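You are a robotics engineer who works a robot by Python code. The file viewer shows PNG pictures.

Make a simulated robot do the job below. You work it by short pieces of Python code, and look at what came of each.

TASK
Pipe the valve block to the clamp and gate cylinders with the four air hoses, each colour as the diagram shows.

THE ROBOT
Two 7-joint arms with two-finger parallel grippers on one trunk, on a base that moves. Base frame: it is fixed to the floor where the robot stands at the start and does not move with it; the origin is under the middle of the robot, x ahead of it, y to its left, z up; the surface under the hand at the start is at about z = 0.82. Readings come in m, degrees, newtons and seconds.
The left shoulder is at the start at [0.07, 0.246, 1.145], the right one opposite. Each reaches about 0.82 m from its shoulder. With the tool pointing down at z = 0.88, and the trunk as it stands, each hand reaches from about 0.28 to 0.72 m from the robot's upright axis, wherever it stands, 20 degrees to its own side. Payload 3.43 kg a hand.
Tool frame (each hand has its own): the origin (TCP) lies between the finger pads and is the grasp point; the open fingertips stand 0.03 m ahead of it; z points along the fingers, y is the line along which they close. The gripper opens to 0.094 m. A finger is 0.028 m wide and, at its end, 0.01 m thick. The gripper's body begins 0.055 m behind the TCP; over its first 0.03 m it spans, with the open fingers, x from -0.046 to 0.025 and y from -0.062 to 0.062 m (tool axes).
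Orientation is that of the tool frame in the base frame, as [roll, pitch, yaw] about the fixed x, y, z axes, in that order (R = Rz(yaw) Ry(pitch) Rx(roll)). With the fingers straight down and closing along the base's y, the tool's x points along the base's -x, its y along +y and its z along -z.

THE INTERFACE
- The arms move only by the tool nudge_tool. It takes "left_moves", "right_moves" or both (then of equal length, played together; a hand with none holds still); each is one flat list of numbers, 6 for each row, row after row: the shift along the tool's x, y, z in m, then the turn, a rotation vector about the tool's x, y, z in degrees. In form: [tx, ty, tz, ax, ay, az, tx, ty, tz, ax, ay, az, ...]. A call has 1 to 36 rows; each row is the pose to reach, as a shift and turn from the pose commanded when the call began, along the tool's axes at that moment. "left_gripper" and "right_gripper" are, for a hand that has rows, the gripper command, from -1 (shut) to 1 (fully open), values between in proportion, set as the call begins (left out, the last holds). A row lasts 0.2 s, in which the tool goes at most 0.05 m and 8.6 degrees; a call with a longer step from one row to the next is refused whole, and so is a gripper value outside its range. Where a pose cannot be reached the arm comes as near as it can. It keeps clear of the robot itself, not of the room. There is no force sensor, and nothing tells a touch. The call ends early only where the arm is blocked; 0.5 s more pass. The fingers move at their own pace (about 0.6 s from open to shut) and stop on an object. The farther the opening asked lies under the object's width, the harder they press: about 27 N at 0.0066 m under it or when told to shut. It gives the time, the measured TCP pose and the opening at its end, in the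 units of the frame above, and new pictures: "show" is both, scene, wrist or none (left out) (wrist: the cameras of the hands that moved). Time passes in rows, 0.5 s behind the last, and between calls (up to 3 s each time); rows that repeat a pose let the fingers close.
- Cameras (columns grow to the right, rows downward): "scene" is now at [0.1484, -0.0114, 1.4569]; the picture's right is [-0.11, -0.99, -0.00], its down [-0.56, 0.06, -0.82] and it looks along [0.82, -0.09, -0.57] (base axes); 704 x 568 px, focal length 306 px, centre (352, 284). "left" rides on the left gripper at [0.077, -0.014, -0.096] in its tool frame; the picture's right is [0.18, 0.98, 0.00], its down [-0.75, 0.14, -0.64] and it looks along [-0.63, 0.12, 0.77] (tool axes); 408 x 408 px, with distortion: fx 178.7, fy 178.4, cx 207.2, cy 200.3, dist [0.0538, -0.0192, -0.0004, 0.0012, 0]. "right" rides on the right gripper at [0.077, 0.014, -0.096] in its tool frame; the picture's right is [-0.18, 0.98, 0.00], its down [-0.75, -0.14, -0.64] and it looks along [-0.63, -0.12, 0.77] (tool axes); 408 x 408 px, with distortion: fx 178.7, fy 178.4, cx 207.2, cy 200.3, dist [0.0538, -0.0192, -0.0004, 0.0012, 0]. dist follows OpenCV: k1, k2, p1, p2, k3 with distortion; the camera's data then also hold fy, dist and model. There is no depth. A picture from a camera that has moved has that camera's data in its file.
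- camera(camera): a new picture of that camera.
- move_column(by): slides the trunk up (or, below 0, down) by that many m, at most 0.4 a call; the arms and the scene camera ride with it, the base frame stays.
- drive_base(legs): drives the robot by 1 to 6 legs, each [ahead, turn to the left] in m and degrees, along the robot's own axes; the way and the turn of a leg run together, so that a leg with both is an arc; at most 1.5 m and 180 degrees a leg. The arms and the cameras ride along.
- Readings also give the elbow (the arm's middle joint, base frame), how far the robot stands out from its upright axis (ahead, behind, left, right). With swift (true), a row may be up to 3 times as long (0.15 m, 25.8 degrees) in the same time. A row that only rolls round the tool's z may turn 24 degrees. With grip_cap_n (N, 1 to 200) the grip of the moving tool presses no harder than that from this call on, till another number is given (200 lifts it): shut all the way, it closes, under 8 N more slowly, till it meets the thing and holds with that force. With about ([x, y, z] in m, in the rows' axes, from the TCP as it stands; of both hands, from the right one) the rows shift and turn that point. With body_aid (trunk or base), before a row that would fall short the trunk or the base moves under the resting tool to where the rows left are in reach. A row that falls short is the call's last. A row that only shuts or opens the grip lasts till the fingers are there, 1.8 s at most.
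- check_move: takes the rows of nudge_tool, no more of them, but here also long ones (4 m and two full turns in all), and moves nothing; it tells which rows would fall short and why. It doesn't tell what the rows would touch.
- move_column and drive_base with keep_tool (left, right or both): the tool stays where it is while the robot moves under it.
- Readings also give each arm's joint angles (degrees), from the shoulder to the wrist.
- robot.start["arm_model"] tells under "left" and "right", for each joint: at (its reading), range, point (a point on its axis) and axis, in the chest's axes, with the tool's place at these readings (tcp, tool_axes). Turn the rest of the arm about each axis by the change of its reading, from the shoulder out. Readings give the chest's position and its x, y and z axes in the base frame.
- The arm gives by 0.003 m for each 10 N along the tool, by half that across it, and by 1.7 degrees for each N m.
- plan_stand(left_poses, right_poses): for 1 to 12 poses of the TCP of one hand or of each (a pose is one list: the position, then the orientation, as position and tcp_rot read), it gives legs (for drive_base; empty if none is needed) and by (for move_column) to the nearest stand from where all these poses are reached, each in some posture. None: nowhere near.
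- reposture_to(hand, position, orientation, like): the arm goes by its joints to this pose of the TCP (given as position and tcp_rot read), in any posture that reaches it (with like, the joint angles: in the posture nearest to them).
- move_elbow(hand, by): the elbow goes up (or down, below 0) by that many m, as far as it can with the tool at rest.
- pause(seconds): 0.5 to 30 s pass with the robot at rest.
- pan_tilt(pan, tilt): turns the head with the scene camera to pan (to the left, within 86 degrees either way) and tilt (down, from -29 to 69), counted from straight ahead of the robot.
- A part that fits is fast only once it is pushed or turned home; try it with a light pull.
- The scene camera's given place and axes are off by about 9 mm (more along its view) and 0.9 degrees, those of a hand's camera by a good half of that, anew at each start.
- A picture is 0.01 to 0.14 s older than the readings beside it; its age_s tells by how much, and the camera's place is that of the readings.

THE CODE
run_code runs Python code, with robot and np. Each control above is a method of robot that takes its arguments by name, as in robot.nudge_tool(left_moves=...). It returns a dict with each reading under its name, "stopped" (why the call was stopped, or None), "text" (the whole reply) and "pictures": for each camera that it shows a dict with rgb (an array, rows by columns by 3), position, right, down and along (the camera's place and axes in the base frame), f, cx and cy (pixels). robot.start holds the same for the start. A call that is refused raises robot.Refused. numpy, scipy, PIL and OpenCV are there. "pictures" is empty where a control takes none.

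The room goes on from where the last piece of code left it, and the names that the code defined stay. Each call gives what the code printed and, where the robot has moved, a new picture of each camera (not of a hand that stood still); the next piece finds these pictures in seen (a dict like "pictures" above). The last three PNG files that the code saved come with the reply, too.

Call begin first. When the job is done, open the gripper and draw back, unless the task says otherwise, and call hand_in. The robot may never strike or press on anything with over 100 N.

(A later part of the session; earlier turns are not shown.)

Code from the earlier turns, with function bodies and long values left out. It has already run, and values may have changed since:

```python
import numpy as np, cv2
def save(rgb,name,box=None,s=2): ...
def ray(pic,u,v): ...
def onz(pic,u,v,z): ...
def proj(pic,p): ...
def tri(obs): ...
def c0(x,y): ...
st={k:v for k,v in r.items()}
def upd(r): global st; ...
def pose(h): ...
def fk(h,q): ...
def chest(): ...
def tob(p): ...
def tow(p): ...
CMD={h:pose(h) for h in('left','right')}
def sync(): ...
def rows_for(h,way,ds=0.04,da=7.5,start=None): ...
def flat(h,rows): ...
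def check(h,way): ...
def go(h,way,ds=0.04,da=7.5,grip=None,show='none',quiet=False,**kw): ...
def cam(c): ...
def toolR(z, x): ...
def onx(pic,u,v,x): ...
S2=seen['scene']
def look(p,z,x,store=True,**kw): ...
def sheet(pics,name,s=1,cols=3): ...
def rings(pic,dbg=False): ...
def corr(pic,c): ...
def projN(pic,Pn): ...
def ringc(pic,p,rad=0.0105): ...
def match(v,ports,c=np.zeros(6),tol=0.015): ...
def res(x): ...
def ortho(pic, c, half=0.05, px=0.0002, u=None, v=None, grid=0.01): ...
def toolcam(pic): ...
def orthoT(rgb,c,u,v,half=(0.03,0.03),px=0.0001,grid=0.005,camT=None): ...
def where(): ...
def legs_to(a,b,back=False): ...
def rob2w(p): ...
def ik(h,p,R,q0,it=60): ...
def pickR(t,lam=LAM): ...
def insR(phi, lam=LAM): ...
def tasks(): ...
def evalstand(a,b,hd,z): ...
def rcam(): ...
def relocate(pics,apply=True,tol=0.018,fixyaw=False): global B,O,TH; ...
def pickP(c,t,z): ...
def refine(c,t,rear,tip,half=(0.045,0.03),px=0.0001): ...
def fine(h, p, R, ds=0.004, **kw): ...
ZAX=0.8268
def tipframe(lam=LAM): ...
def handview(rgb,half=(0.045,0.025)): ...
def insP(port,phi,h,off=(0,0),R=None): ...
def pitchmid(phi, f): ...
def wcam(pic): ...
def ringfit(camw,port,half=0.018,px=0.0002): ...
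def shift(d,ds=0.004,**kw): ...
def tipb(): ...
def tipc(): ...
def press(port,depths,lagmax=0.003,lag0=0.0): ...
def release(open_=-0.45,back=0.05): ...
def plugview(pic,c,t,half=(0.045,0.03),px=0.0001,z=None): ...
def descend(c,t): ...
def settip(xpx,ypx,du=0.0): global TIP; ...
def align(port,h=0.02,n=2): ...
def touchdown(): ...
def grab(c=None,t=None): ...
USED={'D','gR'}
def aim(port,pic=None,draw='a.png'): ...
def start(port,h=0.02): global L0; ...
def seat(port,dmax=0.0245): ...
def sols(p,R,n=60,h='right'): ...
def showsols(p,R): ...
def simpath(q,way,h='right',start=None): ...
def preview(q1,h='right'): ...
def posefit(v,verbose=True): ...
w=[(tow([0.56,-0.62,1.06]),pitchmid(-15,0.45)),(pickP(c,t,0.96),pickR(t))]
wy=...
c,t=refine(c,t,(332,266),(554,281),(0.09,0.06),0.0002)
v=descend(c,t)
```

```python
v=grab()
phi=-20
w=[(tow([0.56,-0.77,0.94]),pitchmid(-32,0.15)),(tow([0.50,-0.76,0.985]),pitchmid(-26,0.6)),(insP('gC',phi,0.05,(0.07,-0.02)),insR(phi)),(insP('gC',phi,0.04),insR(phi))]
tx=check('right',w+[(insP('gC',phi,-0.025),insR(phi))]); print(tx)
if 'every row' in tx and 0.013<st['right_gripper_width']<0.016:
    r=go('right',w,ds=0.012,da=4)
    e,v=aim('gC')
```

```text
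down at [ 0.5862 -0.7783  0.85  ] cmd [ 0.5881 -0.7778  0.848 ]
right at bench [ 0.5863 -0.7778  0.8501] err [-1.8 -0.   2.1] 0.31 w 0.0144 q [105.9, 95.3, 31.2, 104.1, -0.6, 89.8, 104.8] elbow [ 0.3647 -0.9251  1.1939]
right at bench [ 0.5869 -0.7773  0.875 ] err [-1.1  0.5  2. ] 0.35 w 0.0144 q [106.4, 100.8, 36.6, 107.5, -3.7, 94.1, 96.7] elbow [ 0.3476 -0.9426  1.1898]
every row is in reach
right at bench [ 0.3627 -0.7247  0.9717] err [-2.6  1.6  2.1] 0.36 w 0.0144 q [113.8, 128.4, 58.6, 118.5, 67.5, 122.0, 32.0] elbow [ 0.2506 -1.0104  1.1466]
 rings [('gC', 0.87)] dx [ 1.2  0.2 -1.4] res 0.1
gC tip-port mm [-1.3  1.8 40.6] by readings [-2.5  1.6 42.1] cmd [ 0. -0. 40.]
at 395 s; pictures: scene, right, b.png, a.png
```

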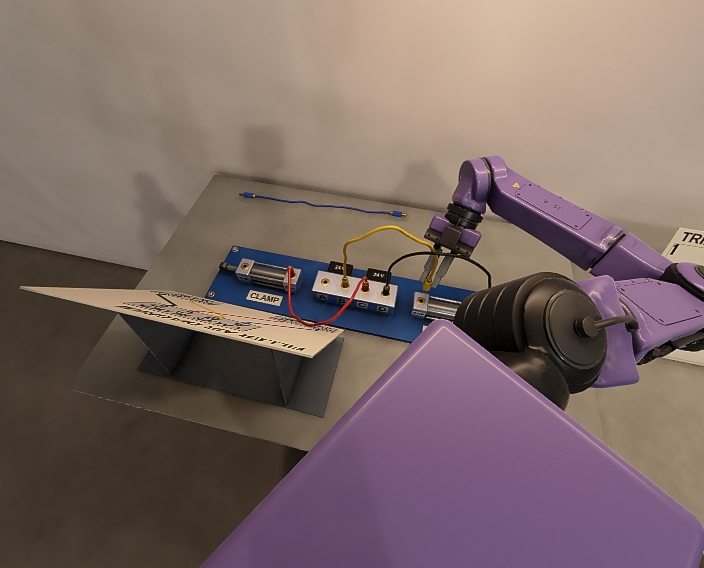

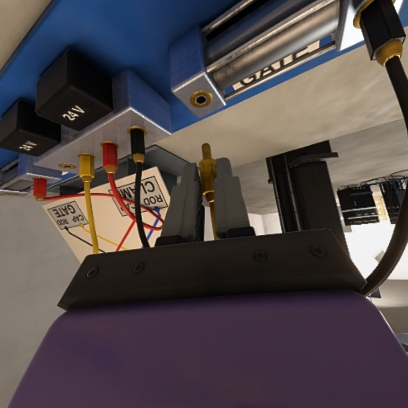

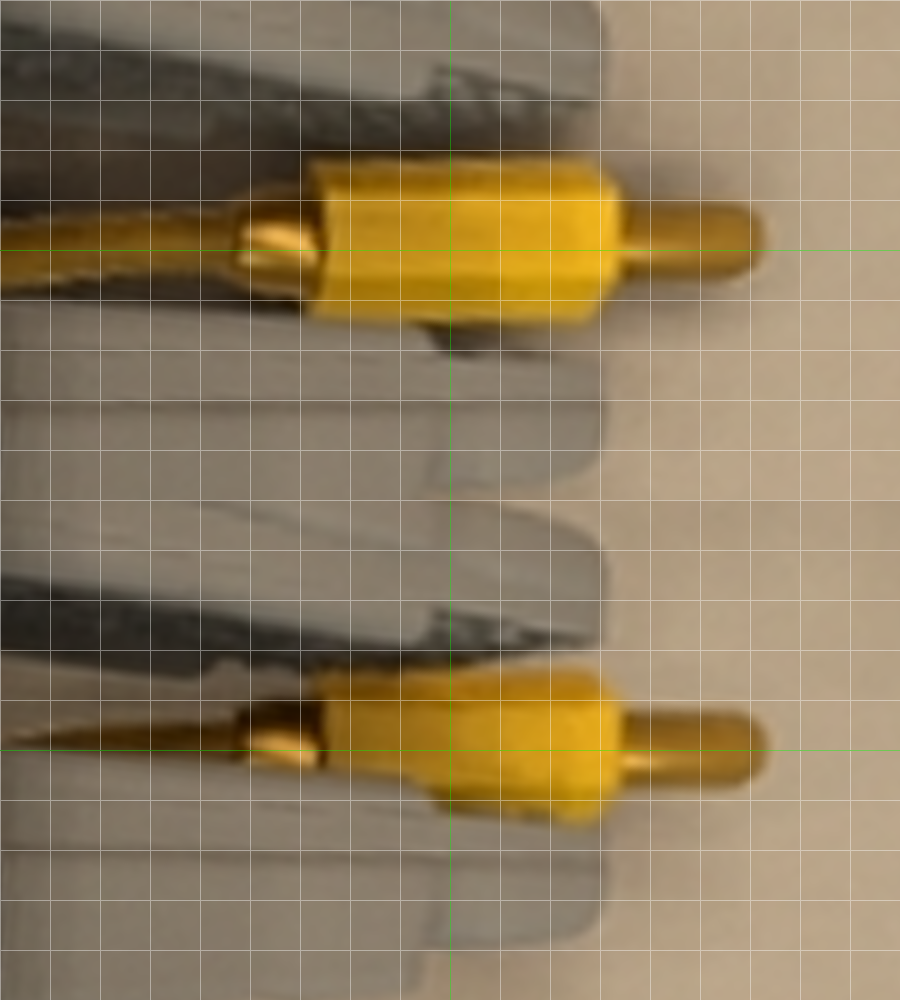

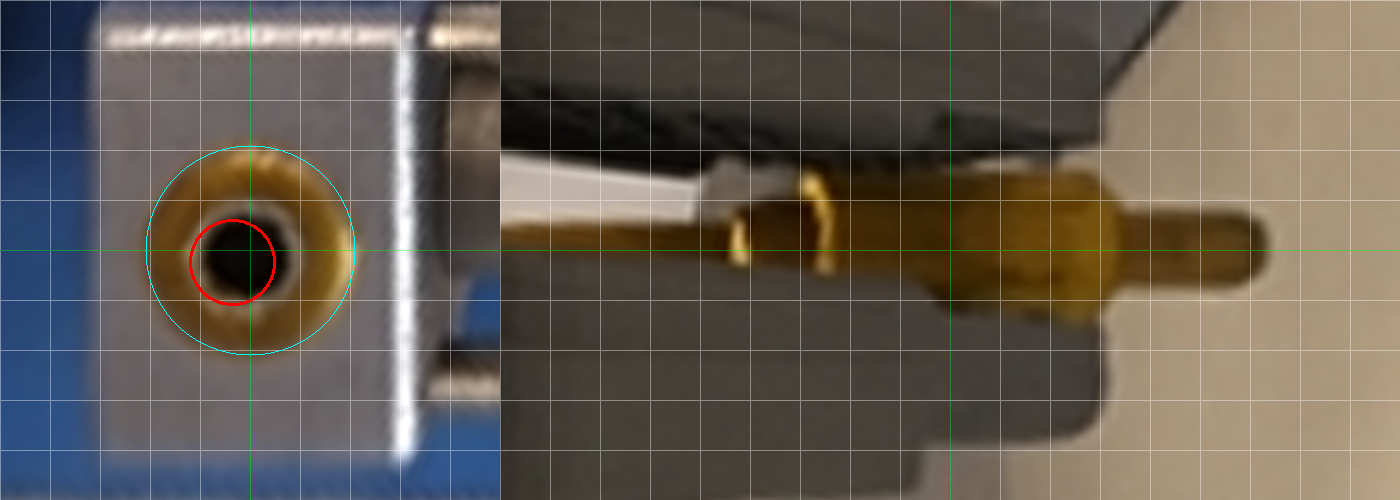

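```python
settip(769,250)
ok=start('gC'); print(ok)
if ok: print(seat('gC'))
```

```text
rings [('gC', 0.86)] dx [ 1.2  0.2 -1.4] res 0.1
gC tip-port mm [-1.4  1.5 41.6] by readings [-2.6  1.3 43.1] cmd [-0.1 -0.3 41. ]
 rings [('gC', 0.85)] dx [ 0.8 -0.4 -1.3] res 0.1
gC tip-port mm [ 0.9 -0.5 29.1] by readings [ 0.1 -0.1 30.5] cmd [ 1.3 -1.8 29.4]
 rings [('gC', 0.87)] dx [ 0.4 -0.4 -1. ] res 0.1
gC tip-port mm [-0.5  0.3 20.2] by readings [-0.9  0.8 21.3] cmd [ 0.9 -1.5 19.8]
 rings [('gC', 0.86)] dx [ 0.9  0.7 -1.1] res 0.1
gC tip-port mm [ 0.3 -0.5 14. ] by readings [-0.6 -1.3 15.1] cmd [ 1.  -1.6 13.7]
off [[-1.3  1.8  0.6]
 [-0.4  1.2 -0.2]
 [-1.4  1.8  0.5]]
asked depth -3.0  tip [-0.2 -1.7  4.3] lag 1.3 w 0.0144
asked depth 2.0  tip [-0.1 -1.3  0.4] lag 2.4 w 0.0144
asked depth 5.0  tip [-1.  -0.  -4.2] lag 0.8 w 0.0144
asked depth 8.0  tip [-1.8 -0.4 -6.2] lag 1.8 w 0.0144
asked depth 11.0  tip [-0.8  0.5 -9.4] lag 1.6 w 0.0144
True
asked depth 15.0  tip [ -1.8   0.3 -11.6] lag 3.4 w 0.0144
asked depth 18.0  tip [ -1.3   0.9 -13.1] lag 4.9 w 0.0144
asked depth 20.0  tip [ -1.4  -0.  -16. ] lag 4.0 w 0.0144
asked depth 21.5  tip [  0.1   0.5 -17.2] lag 4.3 w 0.0144
asked depth 23.0  tip [ -0.1   0.5 -17.1] lag 5.9 w 0.0144
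asked depth 24.5  tip [ -0.1   0.4 -17.1] lag 7.4 w 0.0144
asked depth 14.5  tip [  0.5   0.3 -17.2] lag -2.7 w 0.0144
asked depth 23.0  tip [  0.2   0.3 -17.2] lag 5.8 w 0.0144
asked depth 17.8  tip [  0.4   0.3 -17.1] lag 0.7 w 0.0144
True
at 406 s; pictures: scene, right, b.png, a.png
```

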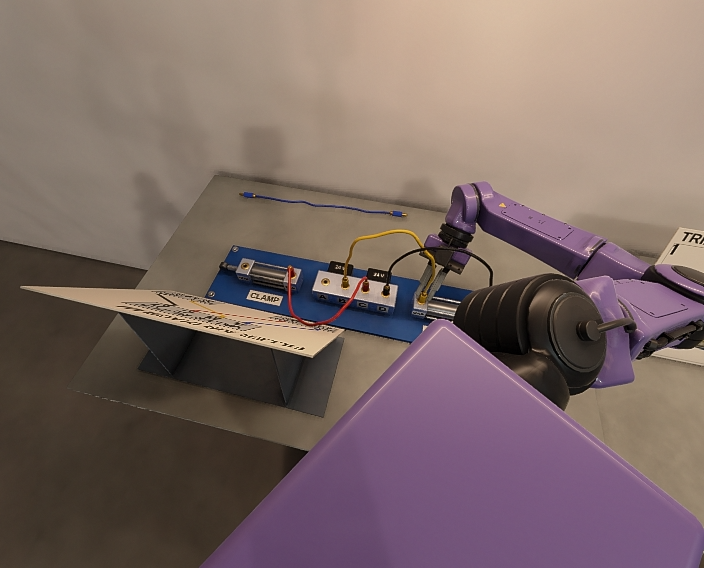

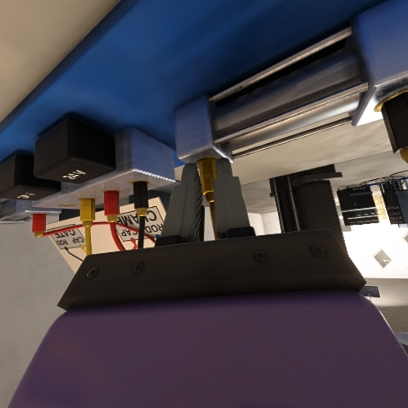

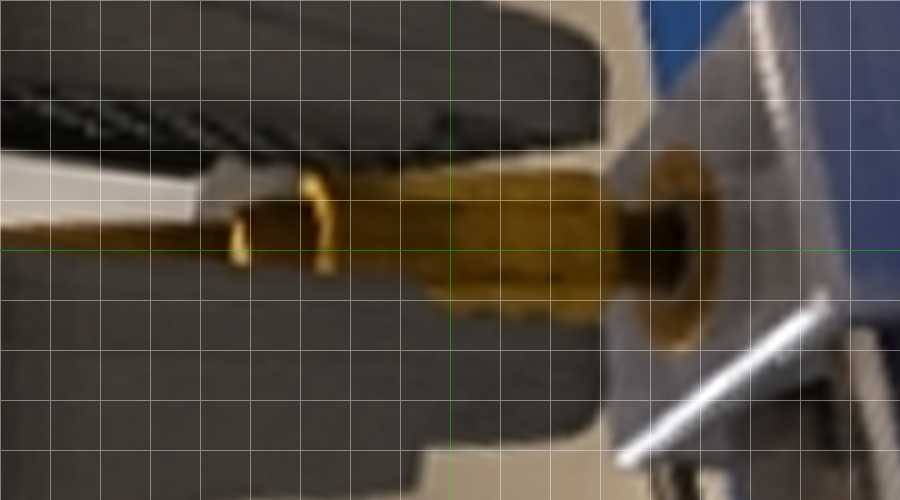

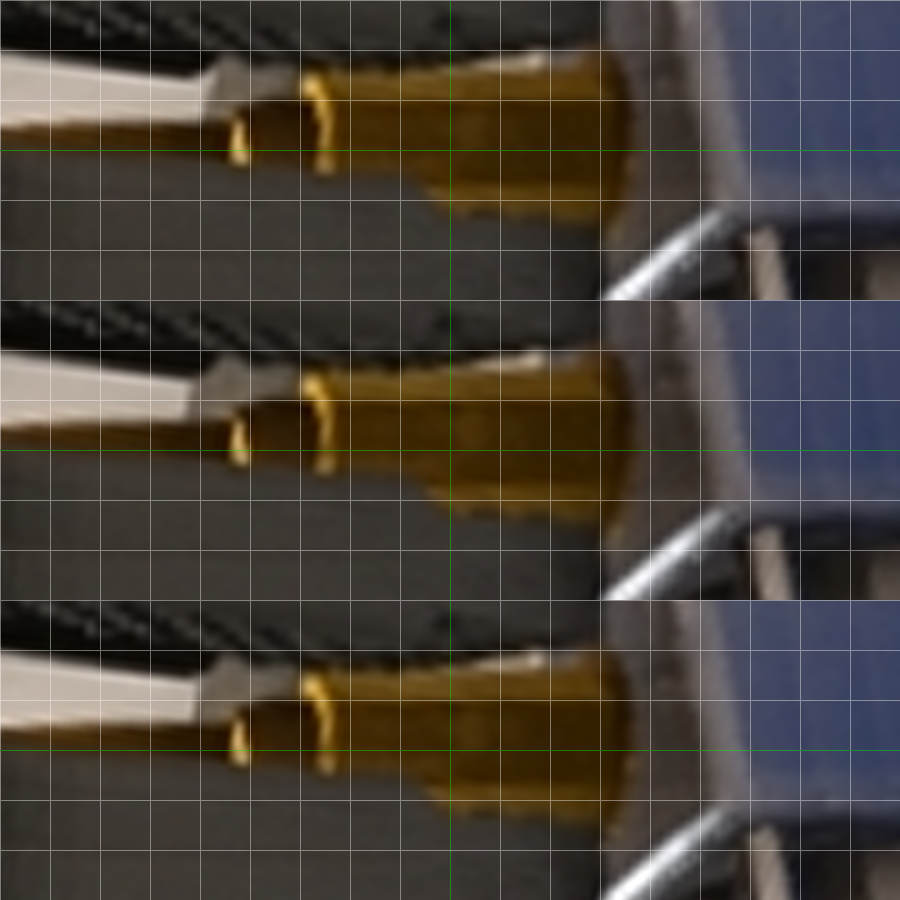

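```python
release(back=0.05); USED.add('gC')
r=go('right',[(tow([0.50,-0.76,1.0]),pitchmid(-25,0.8)),(tow([0.55,-0.68,1.06]),pitchmid(-40,0.55))],ds=0.02,da=5)
save(S2['rgb'],'b.png',(0,240,260,360),5)
for u,vv in[(2,285.5),(100,303.5),(200,322)]: print(tob(onz(S2,u,vv,0)))
for u,vv in[(2,239),(140,272)]: print(tob(onz(seen['scene'],u,vv,0)))
v=rcam()
save(ortho(wcam(v),[0.62,-0.65,ZAX],(0.15,0.15),0.0003,grid=0.01),'a.png',None,1)
```

```text
right at bench [ 0.4115 -0.7434  0.9411] err [-2.1  1.3  0.6] 0.31 w 0.0255 q [114.7, 122.4, 54.5, 105.0, 68.6, 120.2, 24.0] elbow [ 0.2752 -0.9997  1.1544]
right at bench [ 0.5482 -0.6788  1.0603] err [-1.8  1.2  0.3] 0.2 w 0.0255 q [116.2, 102.7, 72.3, 103.1, 43.1, 123.1, 55.6] elbow [ 0.3492 -0.945   1.1988]
[0.7442 2.2233 0.    ]
[0.7342 1.4067 0.    ]
[0.7242 0.6611 0.    ]
[0.7486 1.8273 0.    ]
[0.7091 0.8199 0.    ]
at 412 s; pictures: scene, right, b.png, a.png
```

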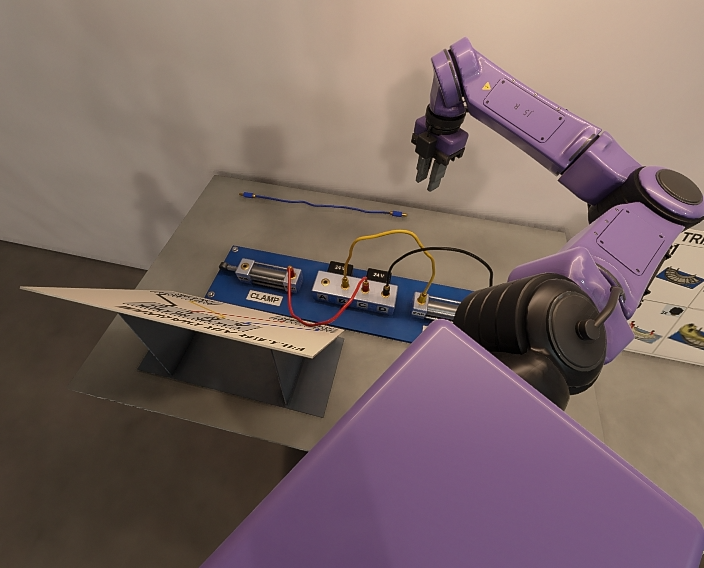

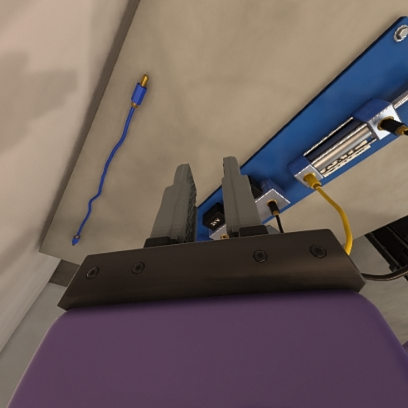

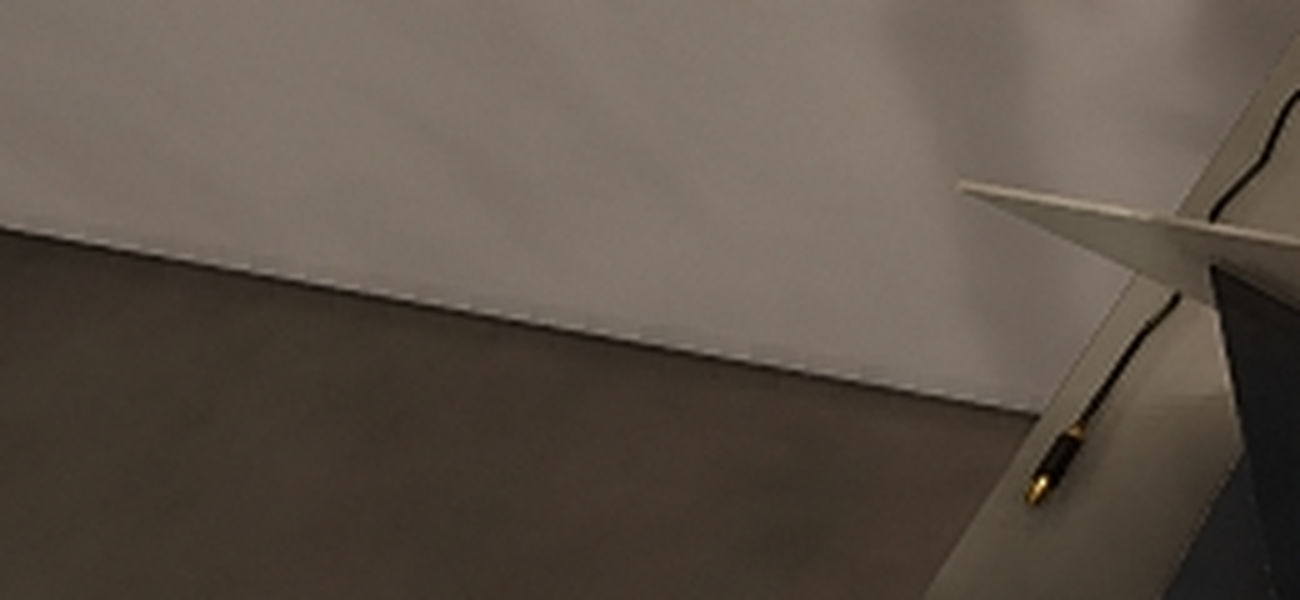

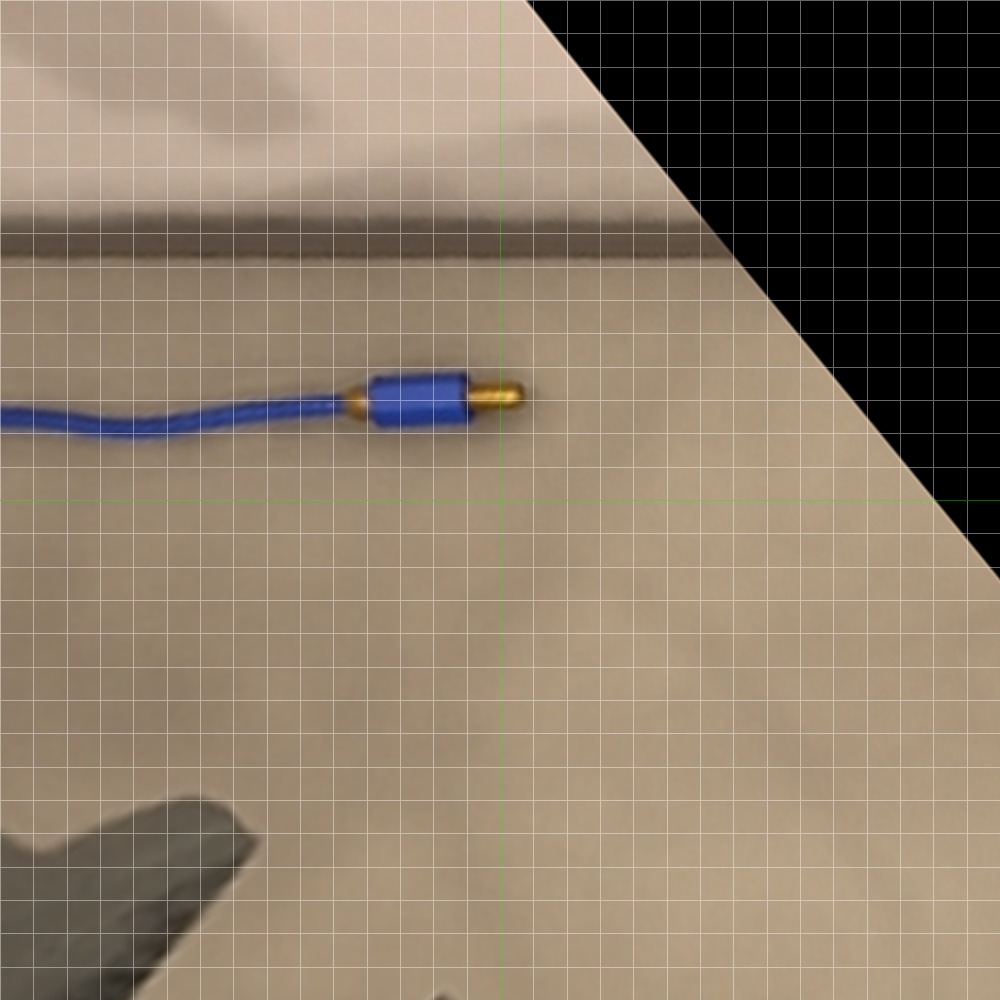

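```python
RV=toolR([np.tan(np.radians(6)),0,-1],[0.03,-1,0])
w=[(tow([0.62,-0.63,0.97]),RV),(tow([0.64,-0.626,0.90]),RV)]
tx=check('right',w+[(tow([0.6476,-0.626,0.852]),RV)]); print(tx)
if 'every row' in tx:
    r=go('right',w,ds=0.015,da=5,grip=-0.38)
    v=rcam(); save(plugview(v,[0.6503,-0.626],[0.03,-1]),'a.png',None,1)
```

```text
every row is in reach
right at bench [ 0.64   -0.6257  0.9009] err [-0.   0.3  0.9] 0.36 w 0.0295 q [104.6, 78.3, 49.5, 74.8, 74.7, 73.1, 121.0] elbow [ 0.4004 -0.8458  1.2237]
at 415 s; pictures: scene, right, a.png
```

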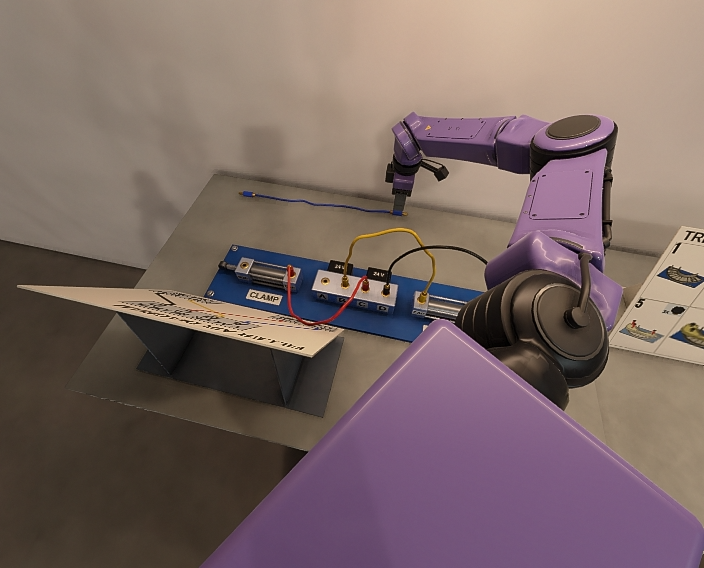

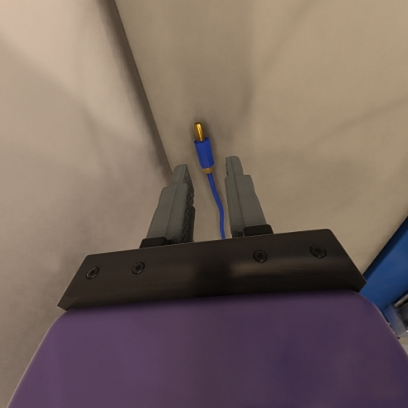

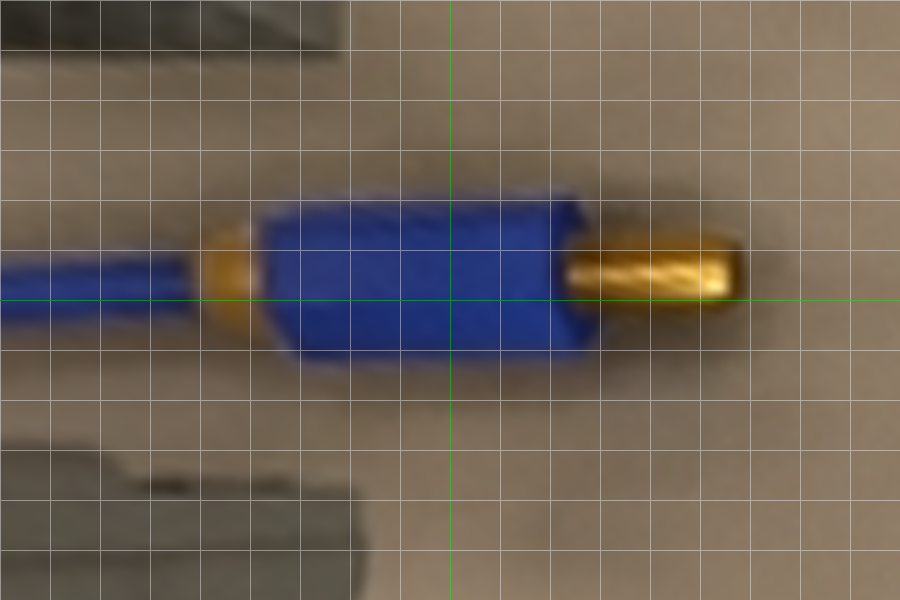

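```python
ok=True
for a,z in[(0.6465,0.885),(0.6485,0.868),(0.6497,0.856),(0.650,0.8527)]:
    r=go('right',[(tow([a,-0.6245,z]),RV)],ds=0.005)
    if tob(pose('right')[0])[0]<a-0.004: ok=False; break
if ok:
    z=pose('right')[0][2]
    if z>0.8533: shift([0,0,0.8527-z],ds=0.002)
    go('right',[CMD['right']]*4,grip=-1)
    shift([-0.006,0,0.02],ds=0.006)
```

```text
right at bench [ 0.6461 -0.6238  0.8858] err [-0.4  0.7  0.8] 0.31 w 0.0295 q [101.1, 75.6, 49.4, 71.1, 78.8, 69.7, 120.5] elbow [ 0.4058 -0.8312  1.2197]
right at bench [ 0.6479 -0.6244  0.8685] err [-0.6  0.1  0.5] 0.31 w 0.0295 q [97.8, 73.7, 49.5, 68.7, 81.9, 66.4, 120.7] elbow [ 0.4057 -0.821   1.217 ]
right at bench [ 0.6486 -0.6249  0.858 ] err [-1.1 -0.4  2. ] 0.31 w 0.0295 q [95.4, 72.3, 49.7, 66.9, 84.2, 64.3, 120.5] elbow [ 0.4082 -0.8157  1.2125]
right at bench [ 0.6485 -0.6245  0.8526] err [-1.5  0.  -0.1] 0.31 w 0.0295 q [94.6, 71.9, 49.8, 66.4, 84.9, 63.7, 120.5] elbow [ 0.4109 -0.8134  1.2142]
right at bench [ 0.6487 -0.6245  0.8526] err [-1.3 -0.  -0.1] 0.31 w 0.0144 q [94.6, 71.8, 49.7, 66.2, 85.0, 63.7, 120.4] elbow [ 0.4109 -0.8134  1.2142]
right at bench [ 0.6435 -0.6246  0.8752] err [-0.5 -0.1  2.5] 0.31 w 0.0144 q [99.3, 74.8, 49.1, 70.6, 80.4, 67.3, 121.4] elbow [ 0.4058 -0.8237  1.2195]
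at 422 s; pictures: scene, right
```

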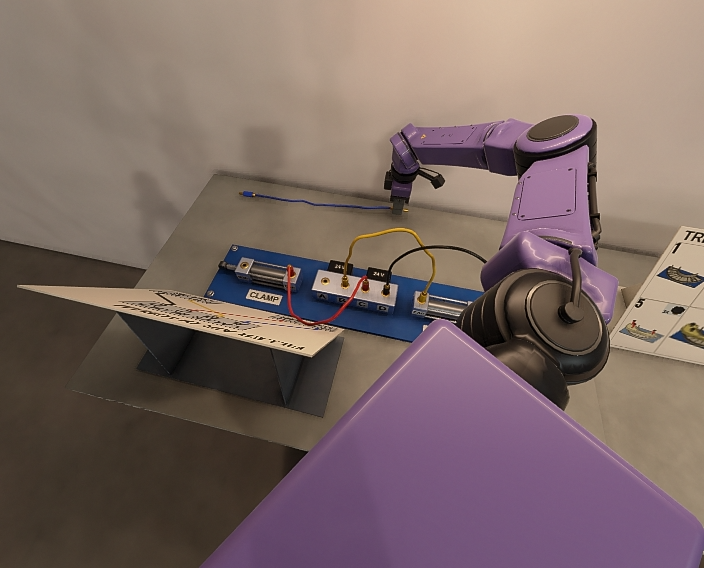

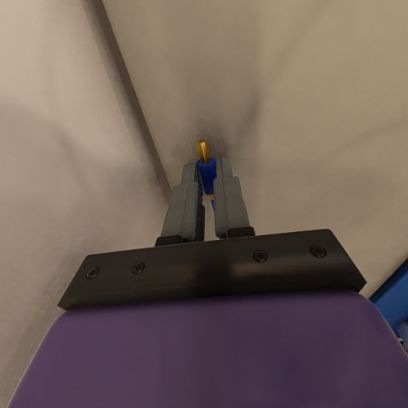

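```python
RV2=toolR([np.tan(np.radians(5)),0,-1],[-0.15,-1,0])
r=go('right',[(tow([0.56,-0.67,0.875]),RV2),(tow([0.522,-0.71,0.868]),RV2)],ds=0.012)
r=go('right',[(tow([0.522,-0.71,0.853]),RV2)],ds=0.004)
r=go('right',[CMD['right']]*3,grip=-0.3)
r=go('right',[(tow([0.52,-0.71,0.92]),RV2)],ds=0.015)
c=np.array([0.524,-0.71]); t=np.array([-0.15,-1])
w=[(pickP(c,t,0.91),pickR(t))]
wy=[(pickP(c,t,0.848),pickR(t)),(tow([0.53,-0.64,0.95]),pitchmid(-90,0.15)),(tow([0.50,-0.53,0.99]),pitchmid(-45,0.55)),(insP('A',5,0.055,(0.07,0.005)),insR(5)),(insP('A',5,-0.025),insR(5))]
tx=check('right',w+wy); print(tx)
if 'every row' in tx:
    r=go('right',w,ds=0.02,da=5,grip=-0.1)
    v=rcam(); save(plugview(v,c,t),'a.png',None,1)
```

```text
right at bench [ 0.5213 -0.7084  0.8693] err [-0.7  1.6  1.3] 0.34 w 0.0144 q [103.7, 106.5, 51.7, 106.7, 51.8, 77.0, 140.0] elbow [ 0.3328 -0.9621  1.1951]
right at bench [ 0.521  -0.7092  0.8537] err [-1.   0.8  0.7] 0.34 w 0.0144 q [104.1, 105.0, 48.5, 105.2, 52.8, 73.5, 141.8] elbow [ 0.3358 -0.9537  1.1929]
right at bench [ 0.5212 -0.709   0.8535] err [-0.8  1.   0.5] 0.34 w 0.0327 q [104.1, 104.9, 48.4, 105.1, 52.9, 73.4, 141.8] elbow [ 0.3375 -0.9541  1.1932]
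right at bench [ 0.5192 -0.7096  0.9223] err [-0.8  0.4  2.3] 0.37 w 0.0327 q [101.7, 110.5, 62.1, 111.6, 49.4, 87.8, 134.7] elbow [ 0.3207 -0.9762  1.1995]
every row is in reach
right at bench [ 0.5274 -0.6871  0.9115] err [0.1 1.2 1.5] 0.25 w 0.0425 q [93.3, 67.8, 53.0, 80.3, 36.9, 134.1, 118.1] elbow [ 0.4115 -0.7915  1.2126]
at 431 s; pictures: scene, right, a.png
```

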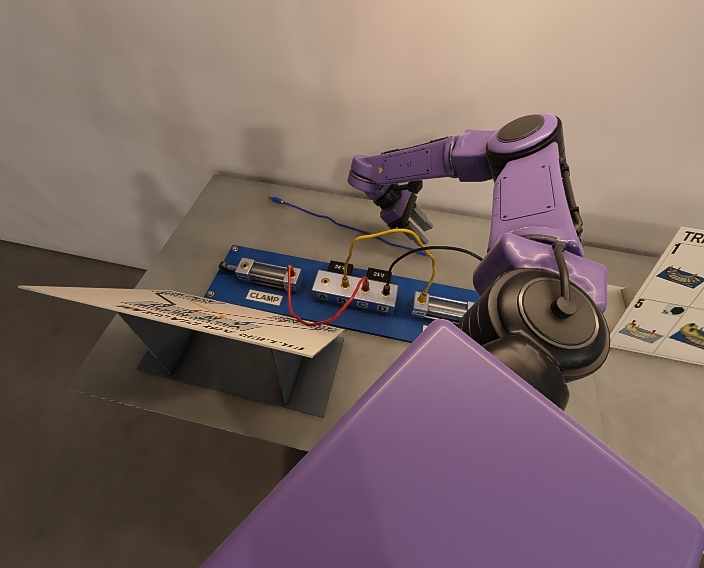

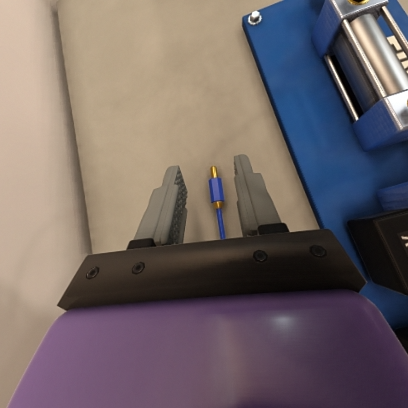

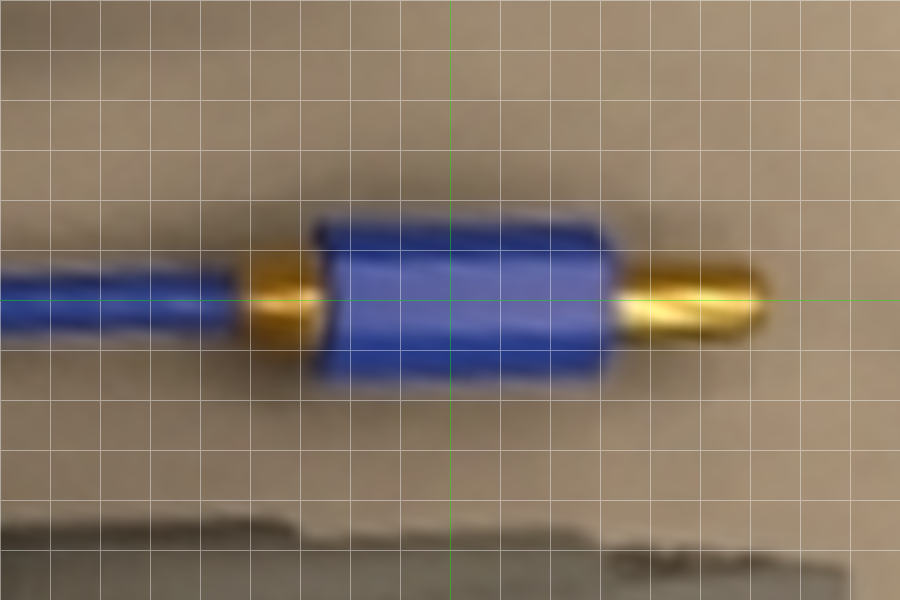

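```python
c,t=refine(c,t,(318,299),(770,304)); print(c,t)
v=descend(c,t)
```

```text
len 0.0452
[ 0.5238 -0.7109] [-0.1593 -0.9872]
right at bench [ 0.5261 -0.6878  0.8578] err [-1.2  1.4  1.8] 0.18 w 0.0425 q [82.0, 63.1, 57.5, 72.7, 43.7, 124.2, 124.1] elbow [ 0.4126 -0.7696  1.1829]
at 433 s; pictures: scene, right, a.png
```

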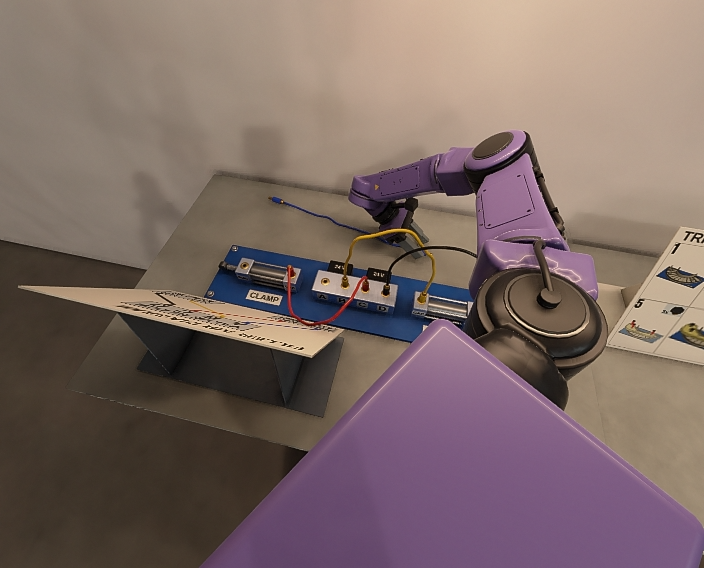

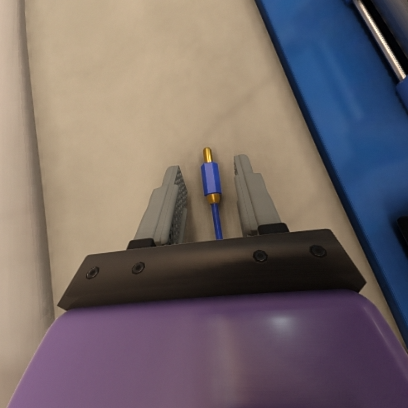

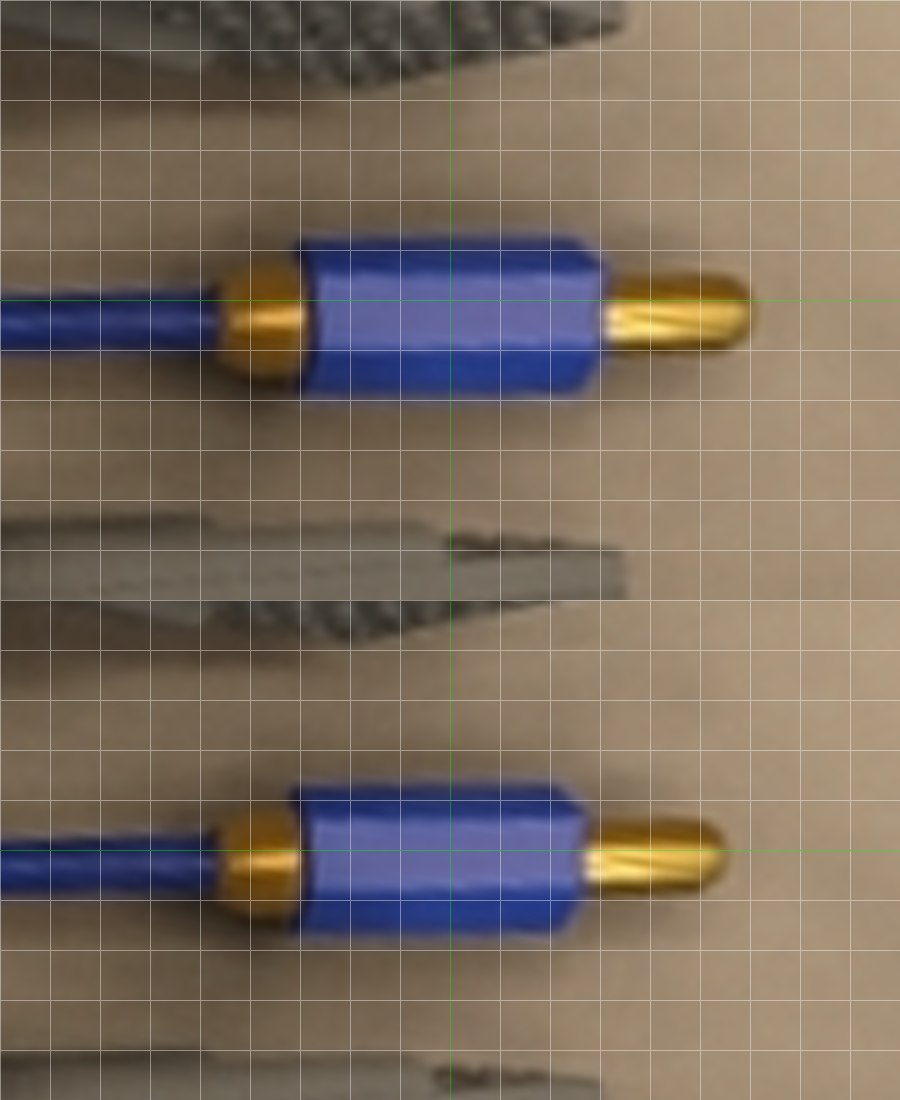

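```python
v=grab()
phi=-5
w=[(tow([0.51,-0.67,0.95]),pitchmid(-90,0.15)),(tow([0.49,-0.57,1.0]),pitchmid(-50,0.55)),(insP('A',phi,0.055,(0.07,-0.008)),insR(phi)),(insP('A',phi,0.04),insR(phi))]
tx=check('right',w+[(insP('A',phi,-0.025),insR(phi))]); print(tx)
if 'every row' in tx and 0.013<st['right_gripper_width']<0.016:
    r=go('right',w,ds=0.012,da=4)
    e,v=aim('A')
```

```text
down at [ 0.5261 -0.6903  0.8502] cmd [ 0.5273 -0.6892  0.8462]
right at bench [ 0.5252 -0.6876  0.8499] err [-2.1  1.6  3.7] 0.34 w 0.0146 q [80.3, 61.7, 57.9, 70.8, 44.7, 123.1, 124.4] elbow [ 0.4094 -0.7633  1.1804]
right at bench [ 0.5247 -0.6886  0.8721] err [-2.7  0.6  0.9] 0.19 w 0.0146 q [85.1, 64.5, 56.0, 75.0, 42.3, 126.7, 122.8] elbow [ 0.4111 -0.775   1.1929]
every row is in reach
right at bench [ 0.365  -0.4915  0.9701] err [-1.8  1.   1.5] 0.45 w 0.0146 q [98.0, 72.0, 64.1, 96.2, 103.4, 93.9, 47.1] elbow [ 0.4078 -0.8099  1.2195]
 rings [('A', 0.76)] dx [ 1.9  1.3 -1.6] res 0.1
A tip-port mm [-0.   2.4 39.9] by readings [-2.   1.1 41.6] cmd [ 0. -0. 40.]
at 450 s; pictures: scene, right, b.png, a.png
```

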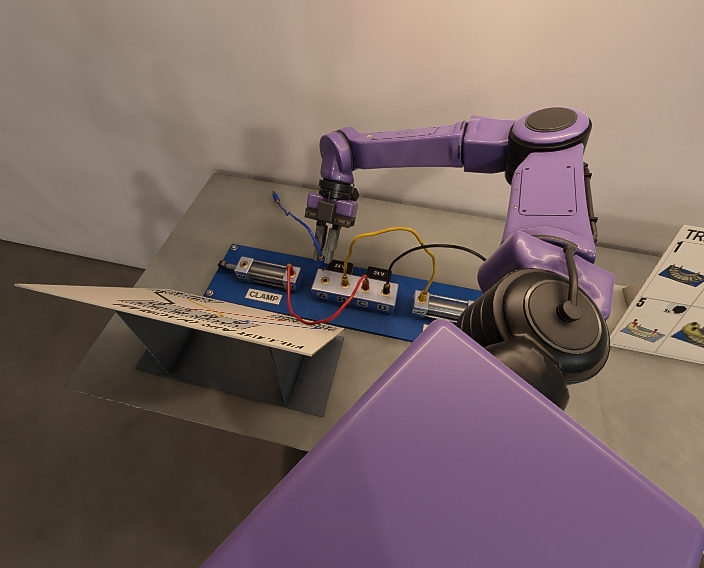

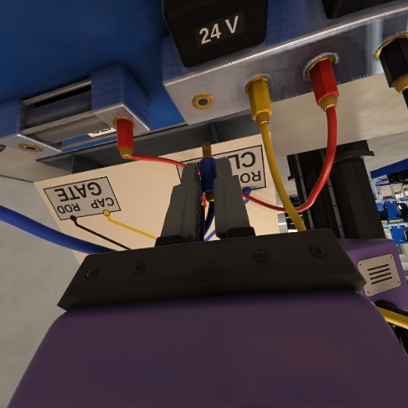

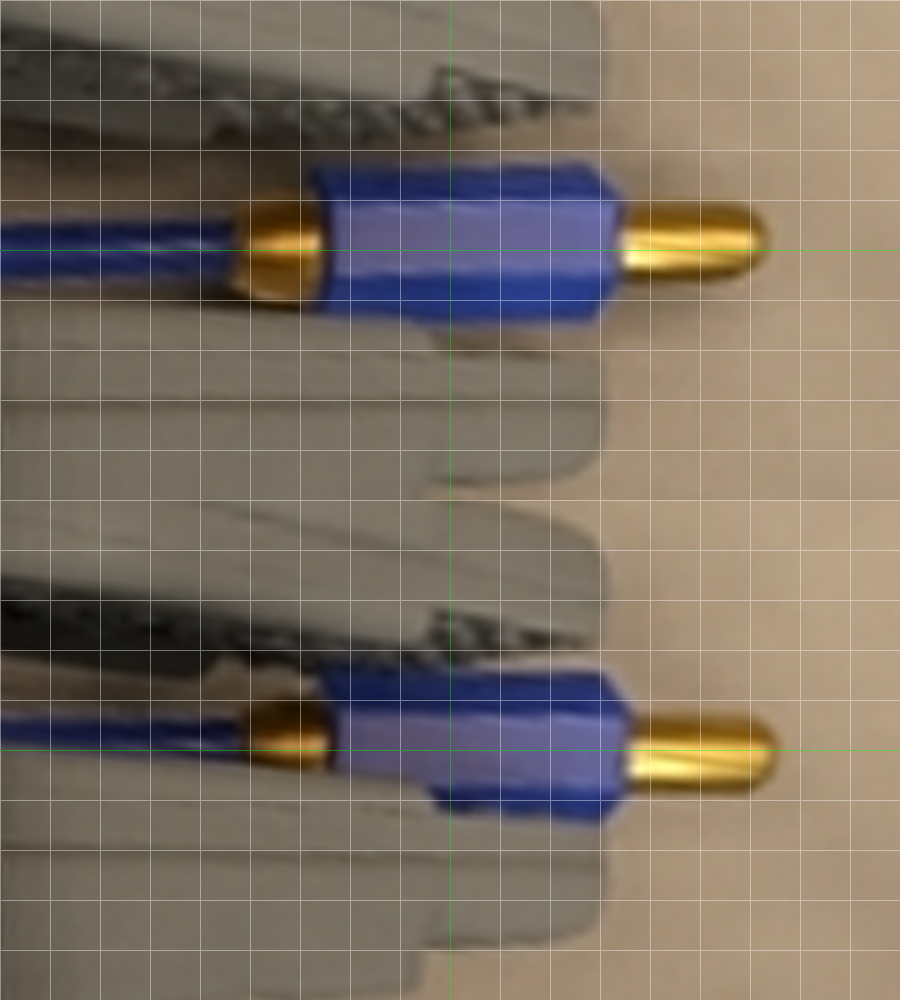

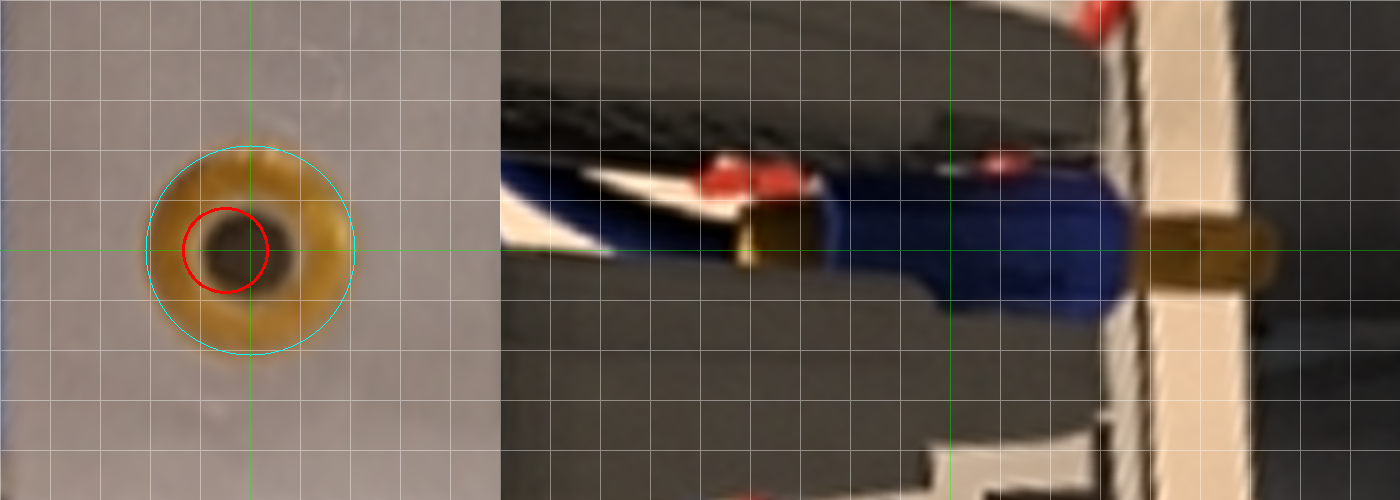

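```python
settip(778,254)
ok=start('A'); print(ok)
if ok: print(seat('A'))
```

```text
rings [('A', 0.75)] dx [ 1.9  1.3 -1.6] res 0.1
A tip-port mm [-0.1  2.  39. ] by readings [-2.1  0.7 40.7] cmd [-0.  -0.4 39.1]
 rings [('A', 0.74)] dx [ 1.5  0.2 -1.6] res 0.2
A tip-port mm [ 1.6 -0.3 31.1] by readings [ 0.1 -0.4 32.8] cmd [ 0.  -2.4 30.1]
 rings [('A', 0.79)] dx [ 1.5  1.5 -1.4] res 0.1
A tip-port mm [ 0.5 -0.2 19.5] by readings [-1.  -1.7 21. ] cmd [-0.8 -2.3 19.5]
 rings [('A', 0.83)] dx [ 1.6  1.7 -1.5] res 0.1
A tip-port mm [-0.2 -0.3 13.6] by readings [-1.8 -2.1 15.1] cmd [-0.9 -2.2 13.7]
off [[-0.   2.4 -0.1]
 [ 1.6  2.1  1.1]
 [ 1.3  2.   0. ]]
asked depth -3.0  tip [-0.6  0.6  2.6] lag -0.4 w 0.0146
asked depth 2.0  tip [-0.2 -1.2 -2.5] lag -0.5 w 0.0146
asked depth 5.0  tip [-2.6 -0.3 -4.2] lag 0.8 w 0.0146
asked depth 8.0  tip [-1.9 -1.  -5.4] lag 2.6 w 0.0146
asked depth 11.0  tip [-1.7 -0.  -8.6] lag 2.4 w 0.0146
True
asked depth 15.0  tip [ -2.4  -1.2 -11.6] lag 3.4 w 0.0146
asked depth 18.0  tip [ -1.4  -0.6 -12.2] lag 5.8 w 0.0146
asked depth 20.0  tip [ -1.8  -0.3 -15.7] lag 4.3 w 0.0146
asked depth 21.5  tip [ -1.9  -0.1 -17.1] lag 4.4 w 0.0146
asked depth 23.0  tip [ -2.    0.  -17.1] lag 5.9 w 0.0146
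asked depth 24.5  tip [ -2.   -0.1 -17.2] lag 7.3 w 0.0146
asked depth 14.5  tip [ -1.9  -0.2 -17.2] lag -2.7 w 0.0146
asked depth 23.0  tip [ -1.9  -0.1 -17.1] lag 5.9 w 0.0146
asked depth 17.8  tip [ -1.7  -0.1 -17.2] lag 0.6 w 0.0146
True
at 462 s; pictures: scene, right, b.png, a.png
```

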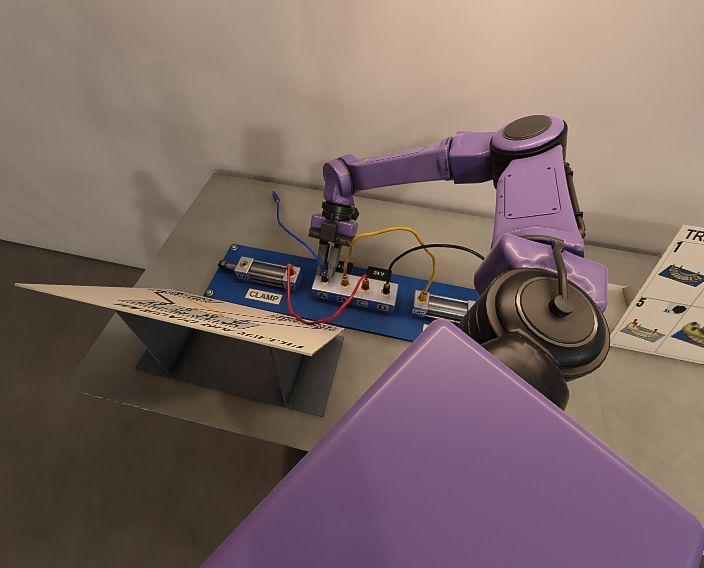

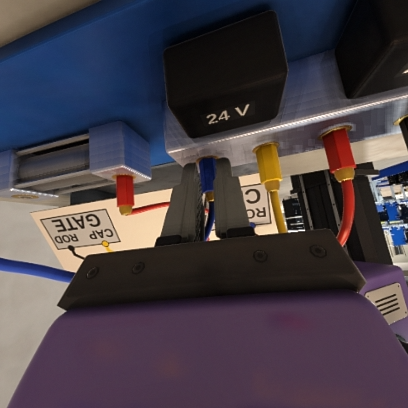

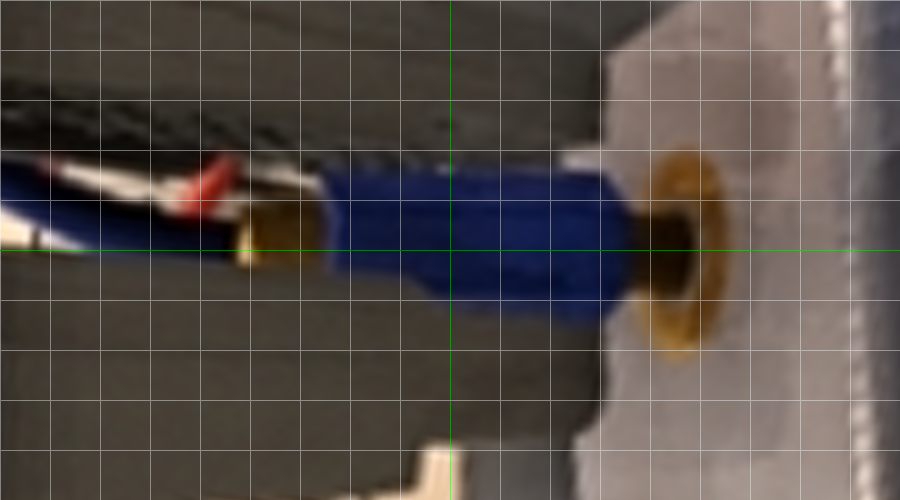

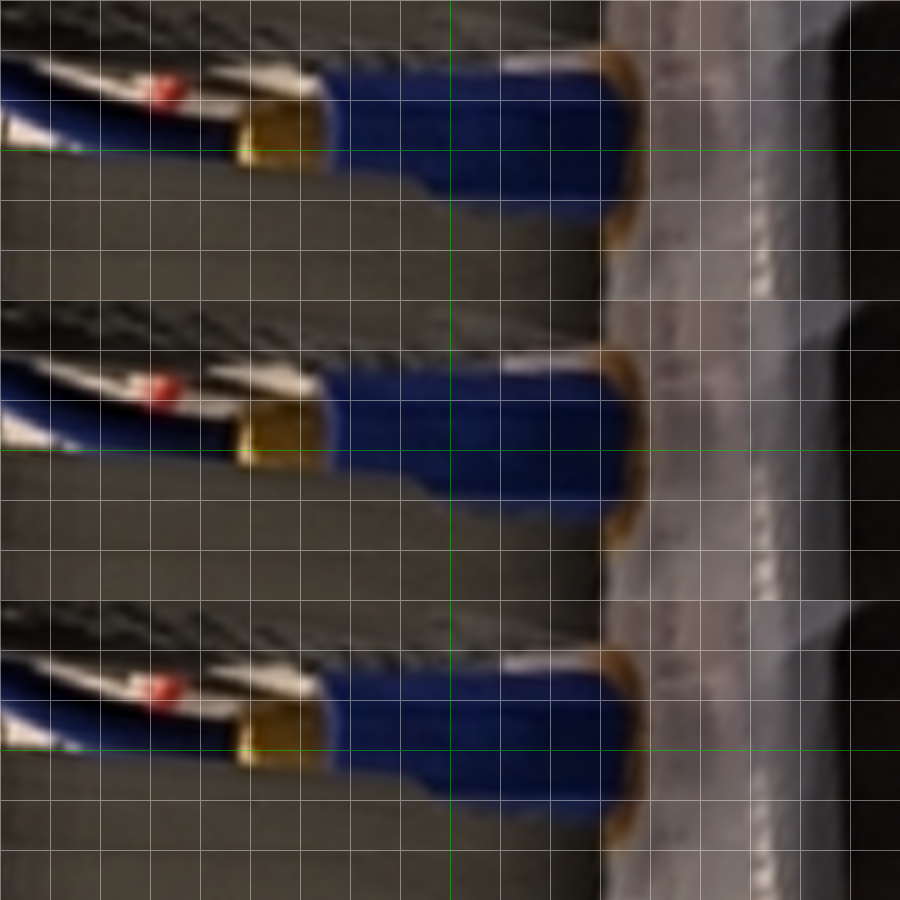

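```python
release(back=0.04); USED.add('A')
r=go('right',[(tow([0.47,-0.52,1.04]),pitchmid(0,0.7))],ds=0.02,da=5)
S9=cam('scene')
sheet([ortho(S9,[0.55,-0.3,ZAX],(0.25,0.2),px=0.0005,grid=0.05)],'b.png',1,1)
```

```text
right at bench [ 0.4058 -0.4962  0.9356] err [0.  1.6 0.2] 0.3 w 0.0254 q [94.9, 68.7, 61.5, 86.0, 105.3, 94.2, 38.1] elbow [ 0.4105 -0.7943  1.2159]
right at bench [ 0.471  -0.519   1.0414] err [1.  1.  1.4] 0.4 w 0.0254 q [117.2, 76.1, 60.0, 96.5, 73.7, 108.5, 40.8] elbow [ 0.4036 -0.8381  1.2463]
at 467 s; pictures: scene, right, b.png
```

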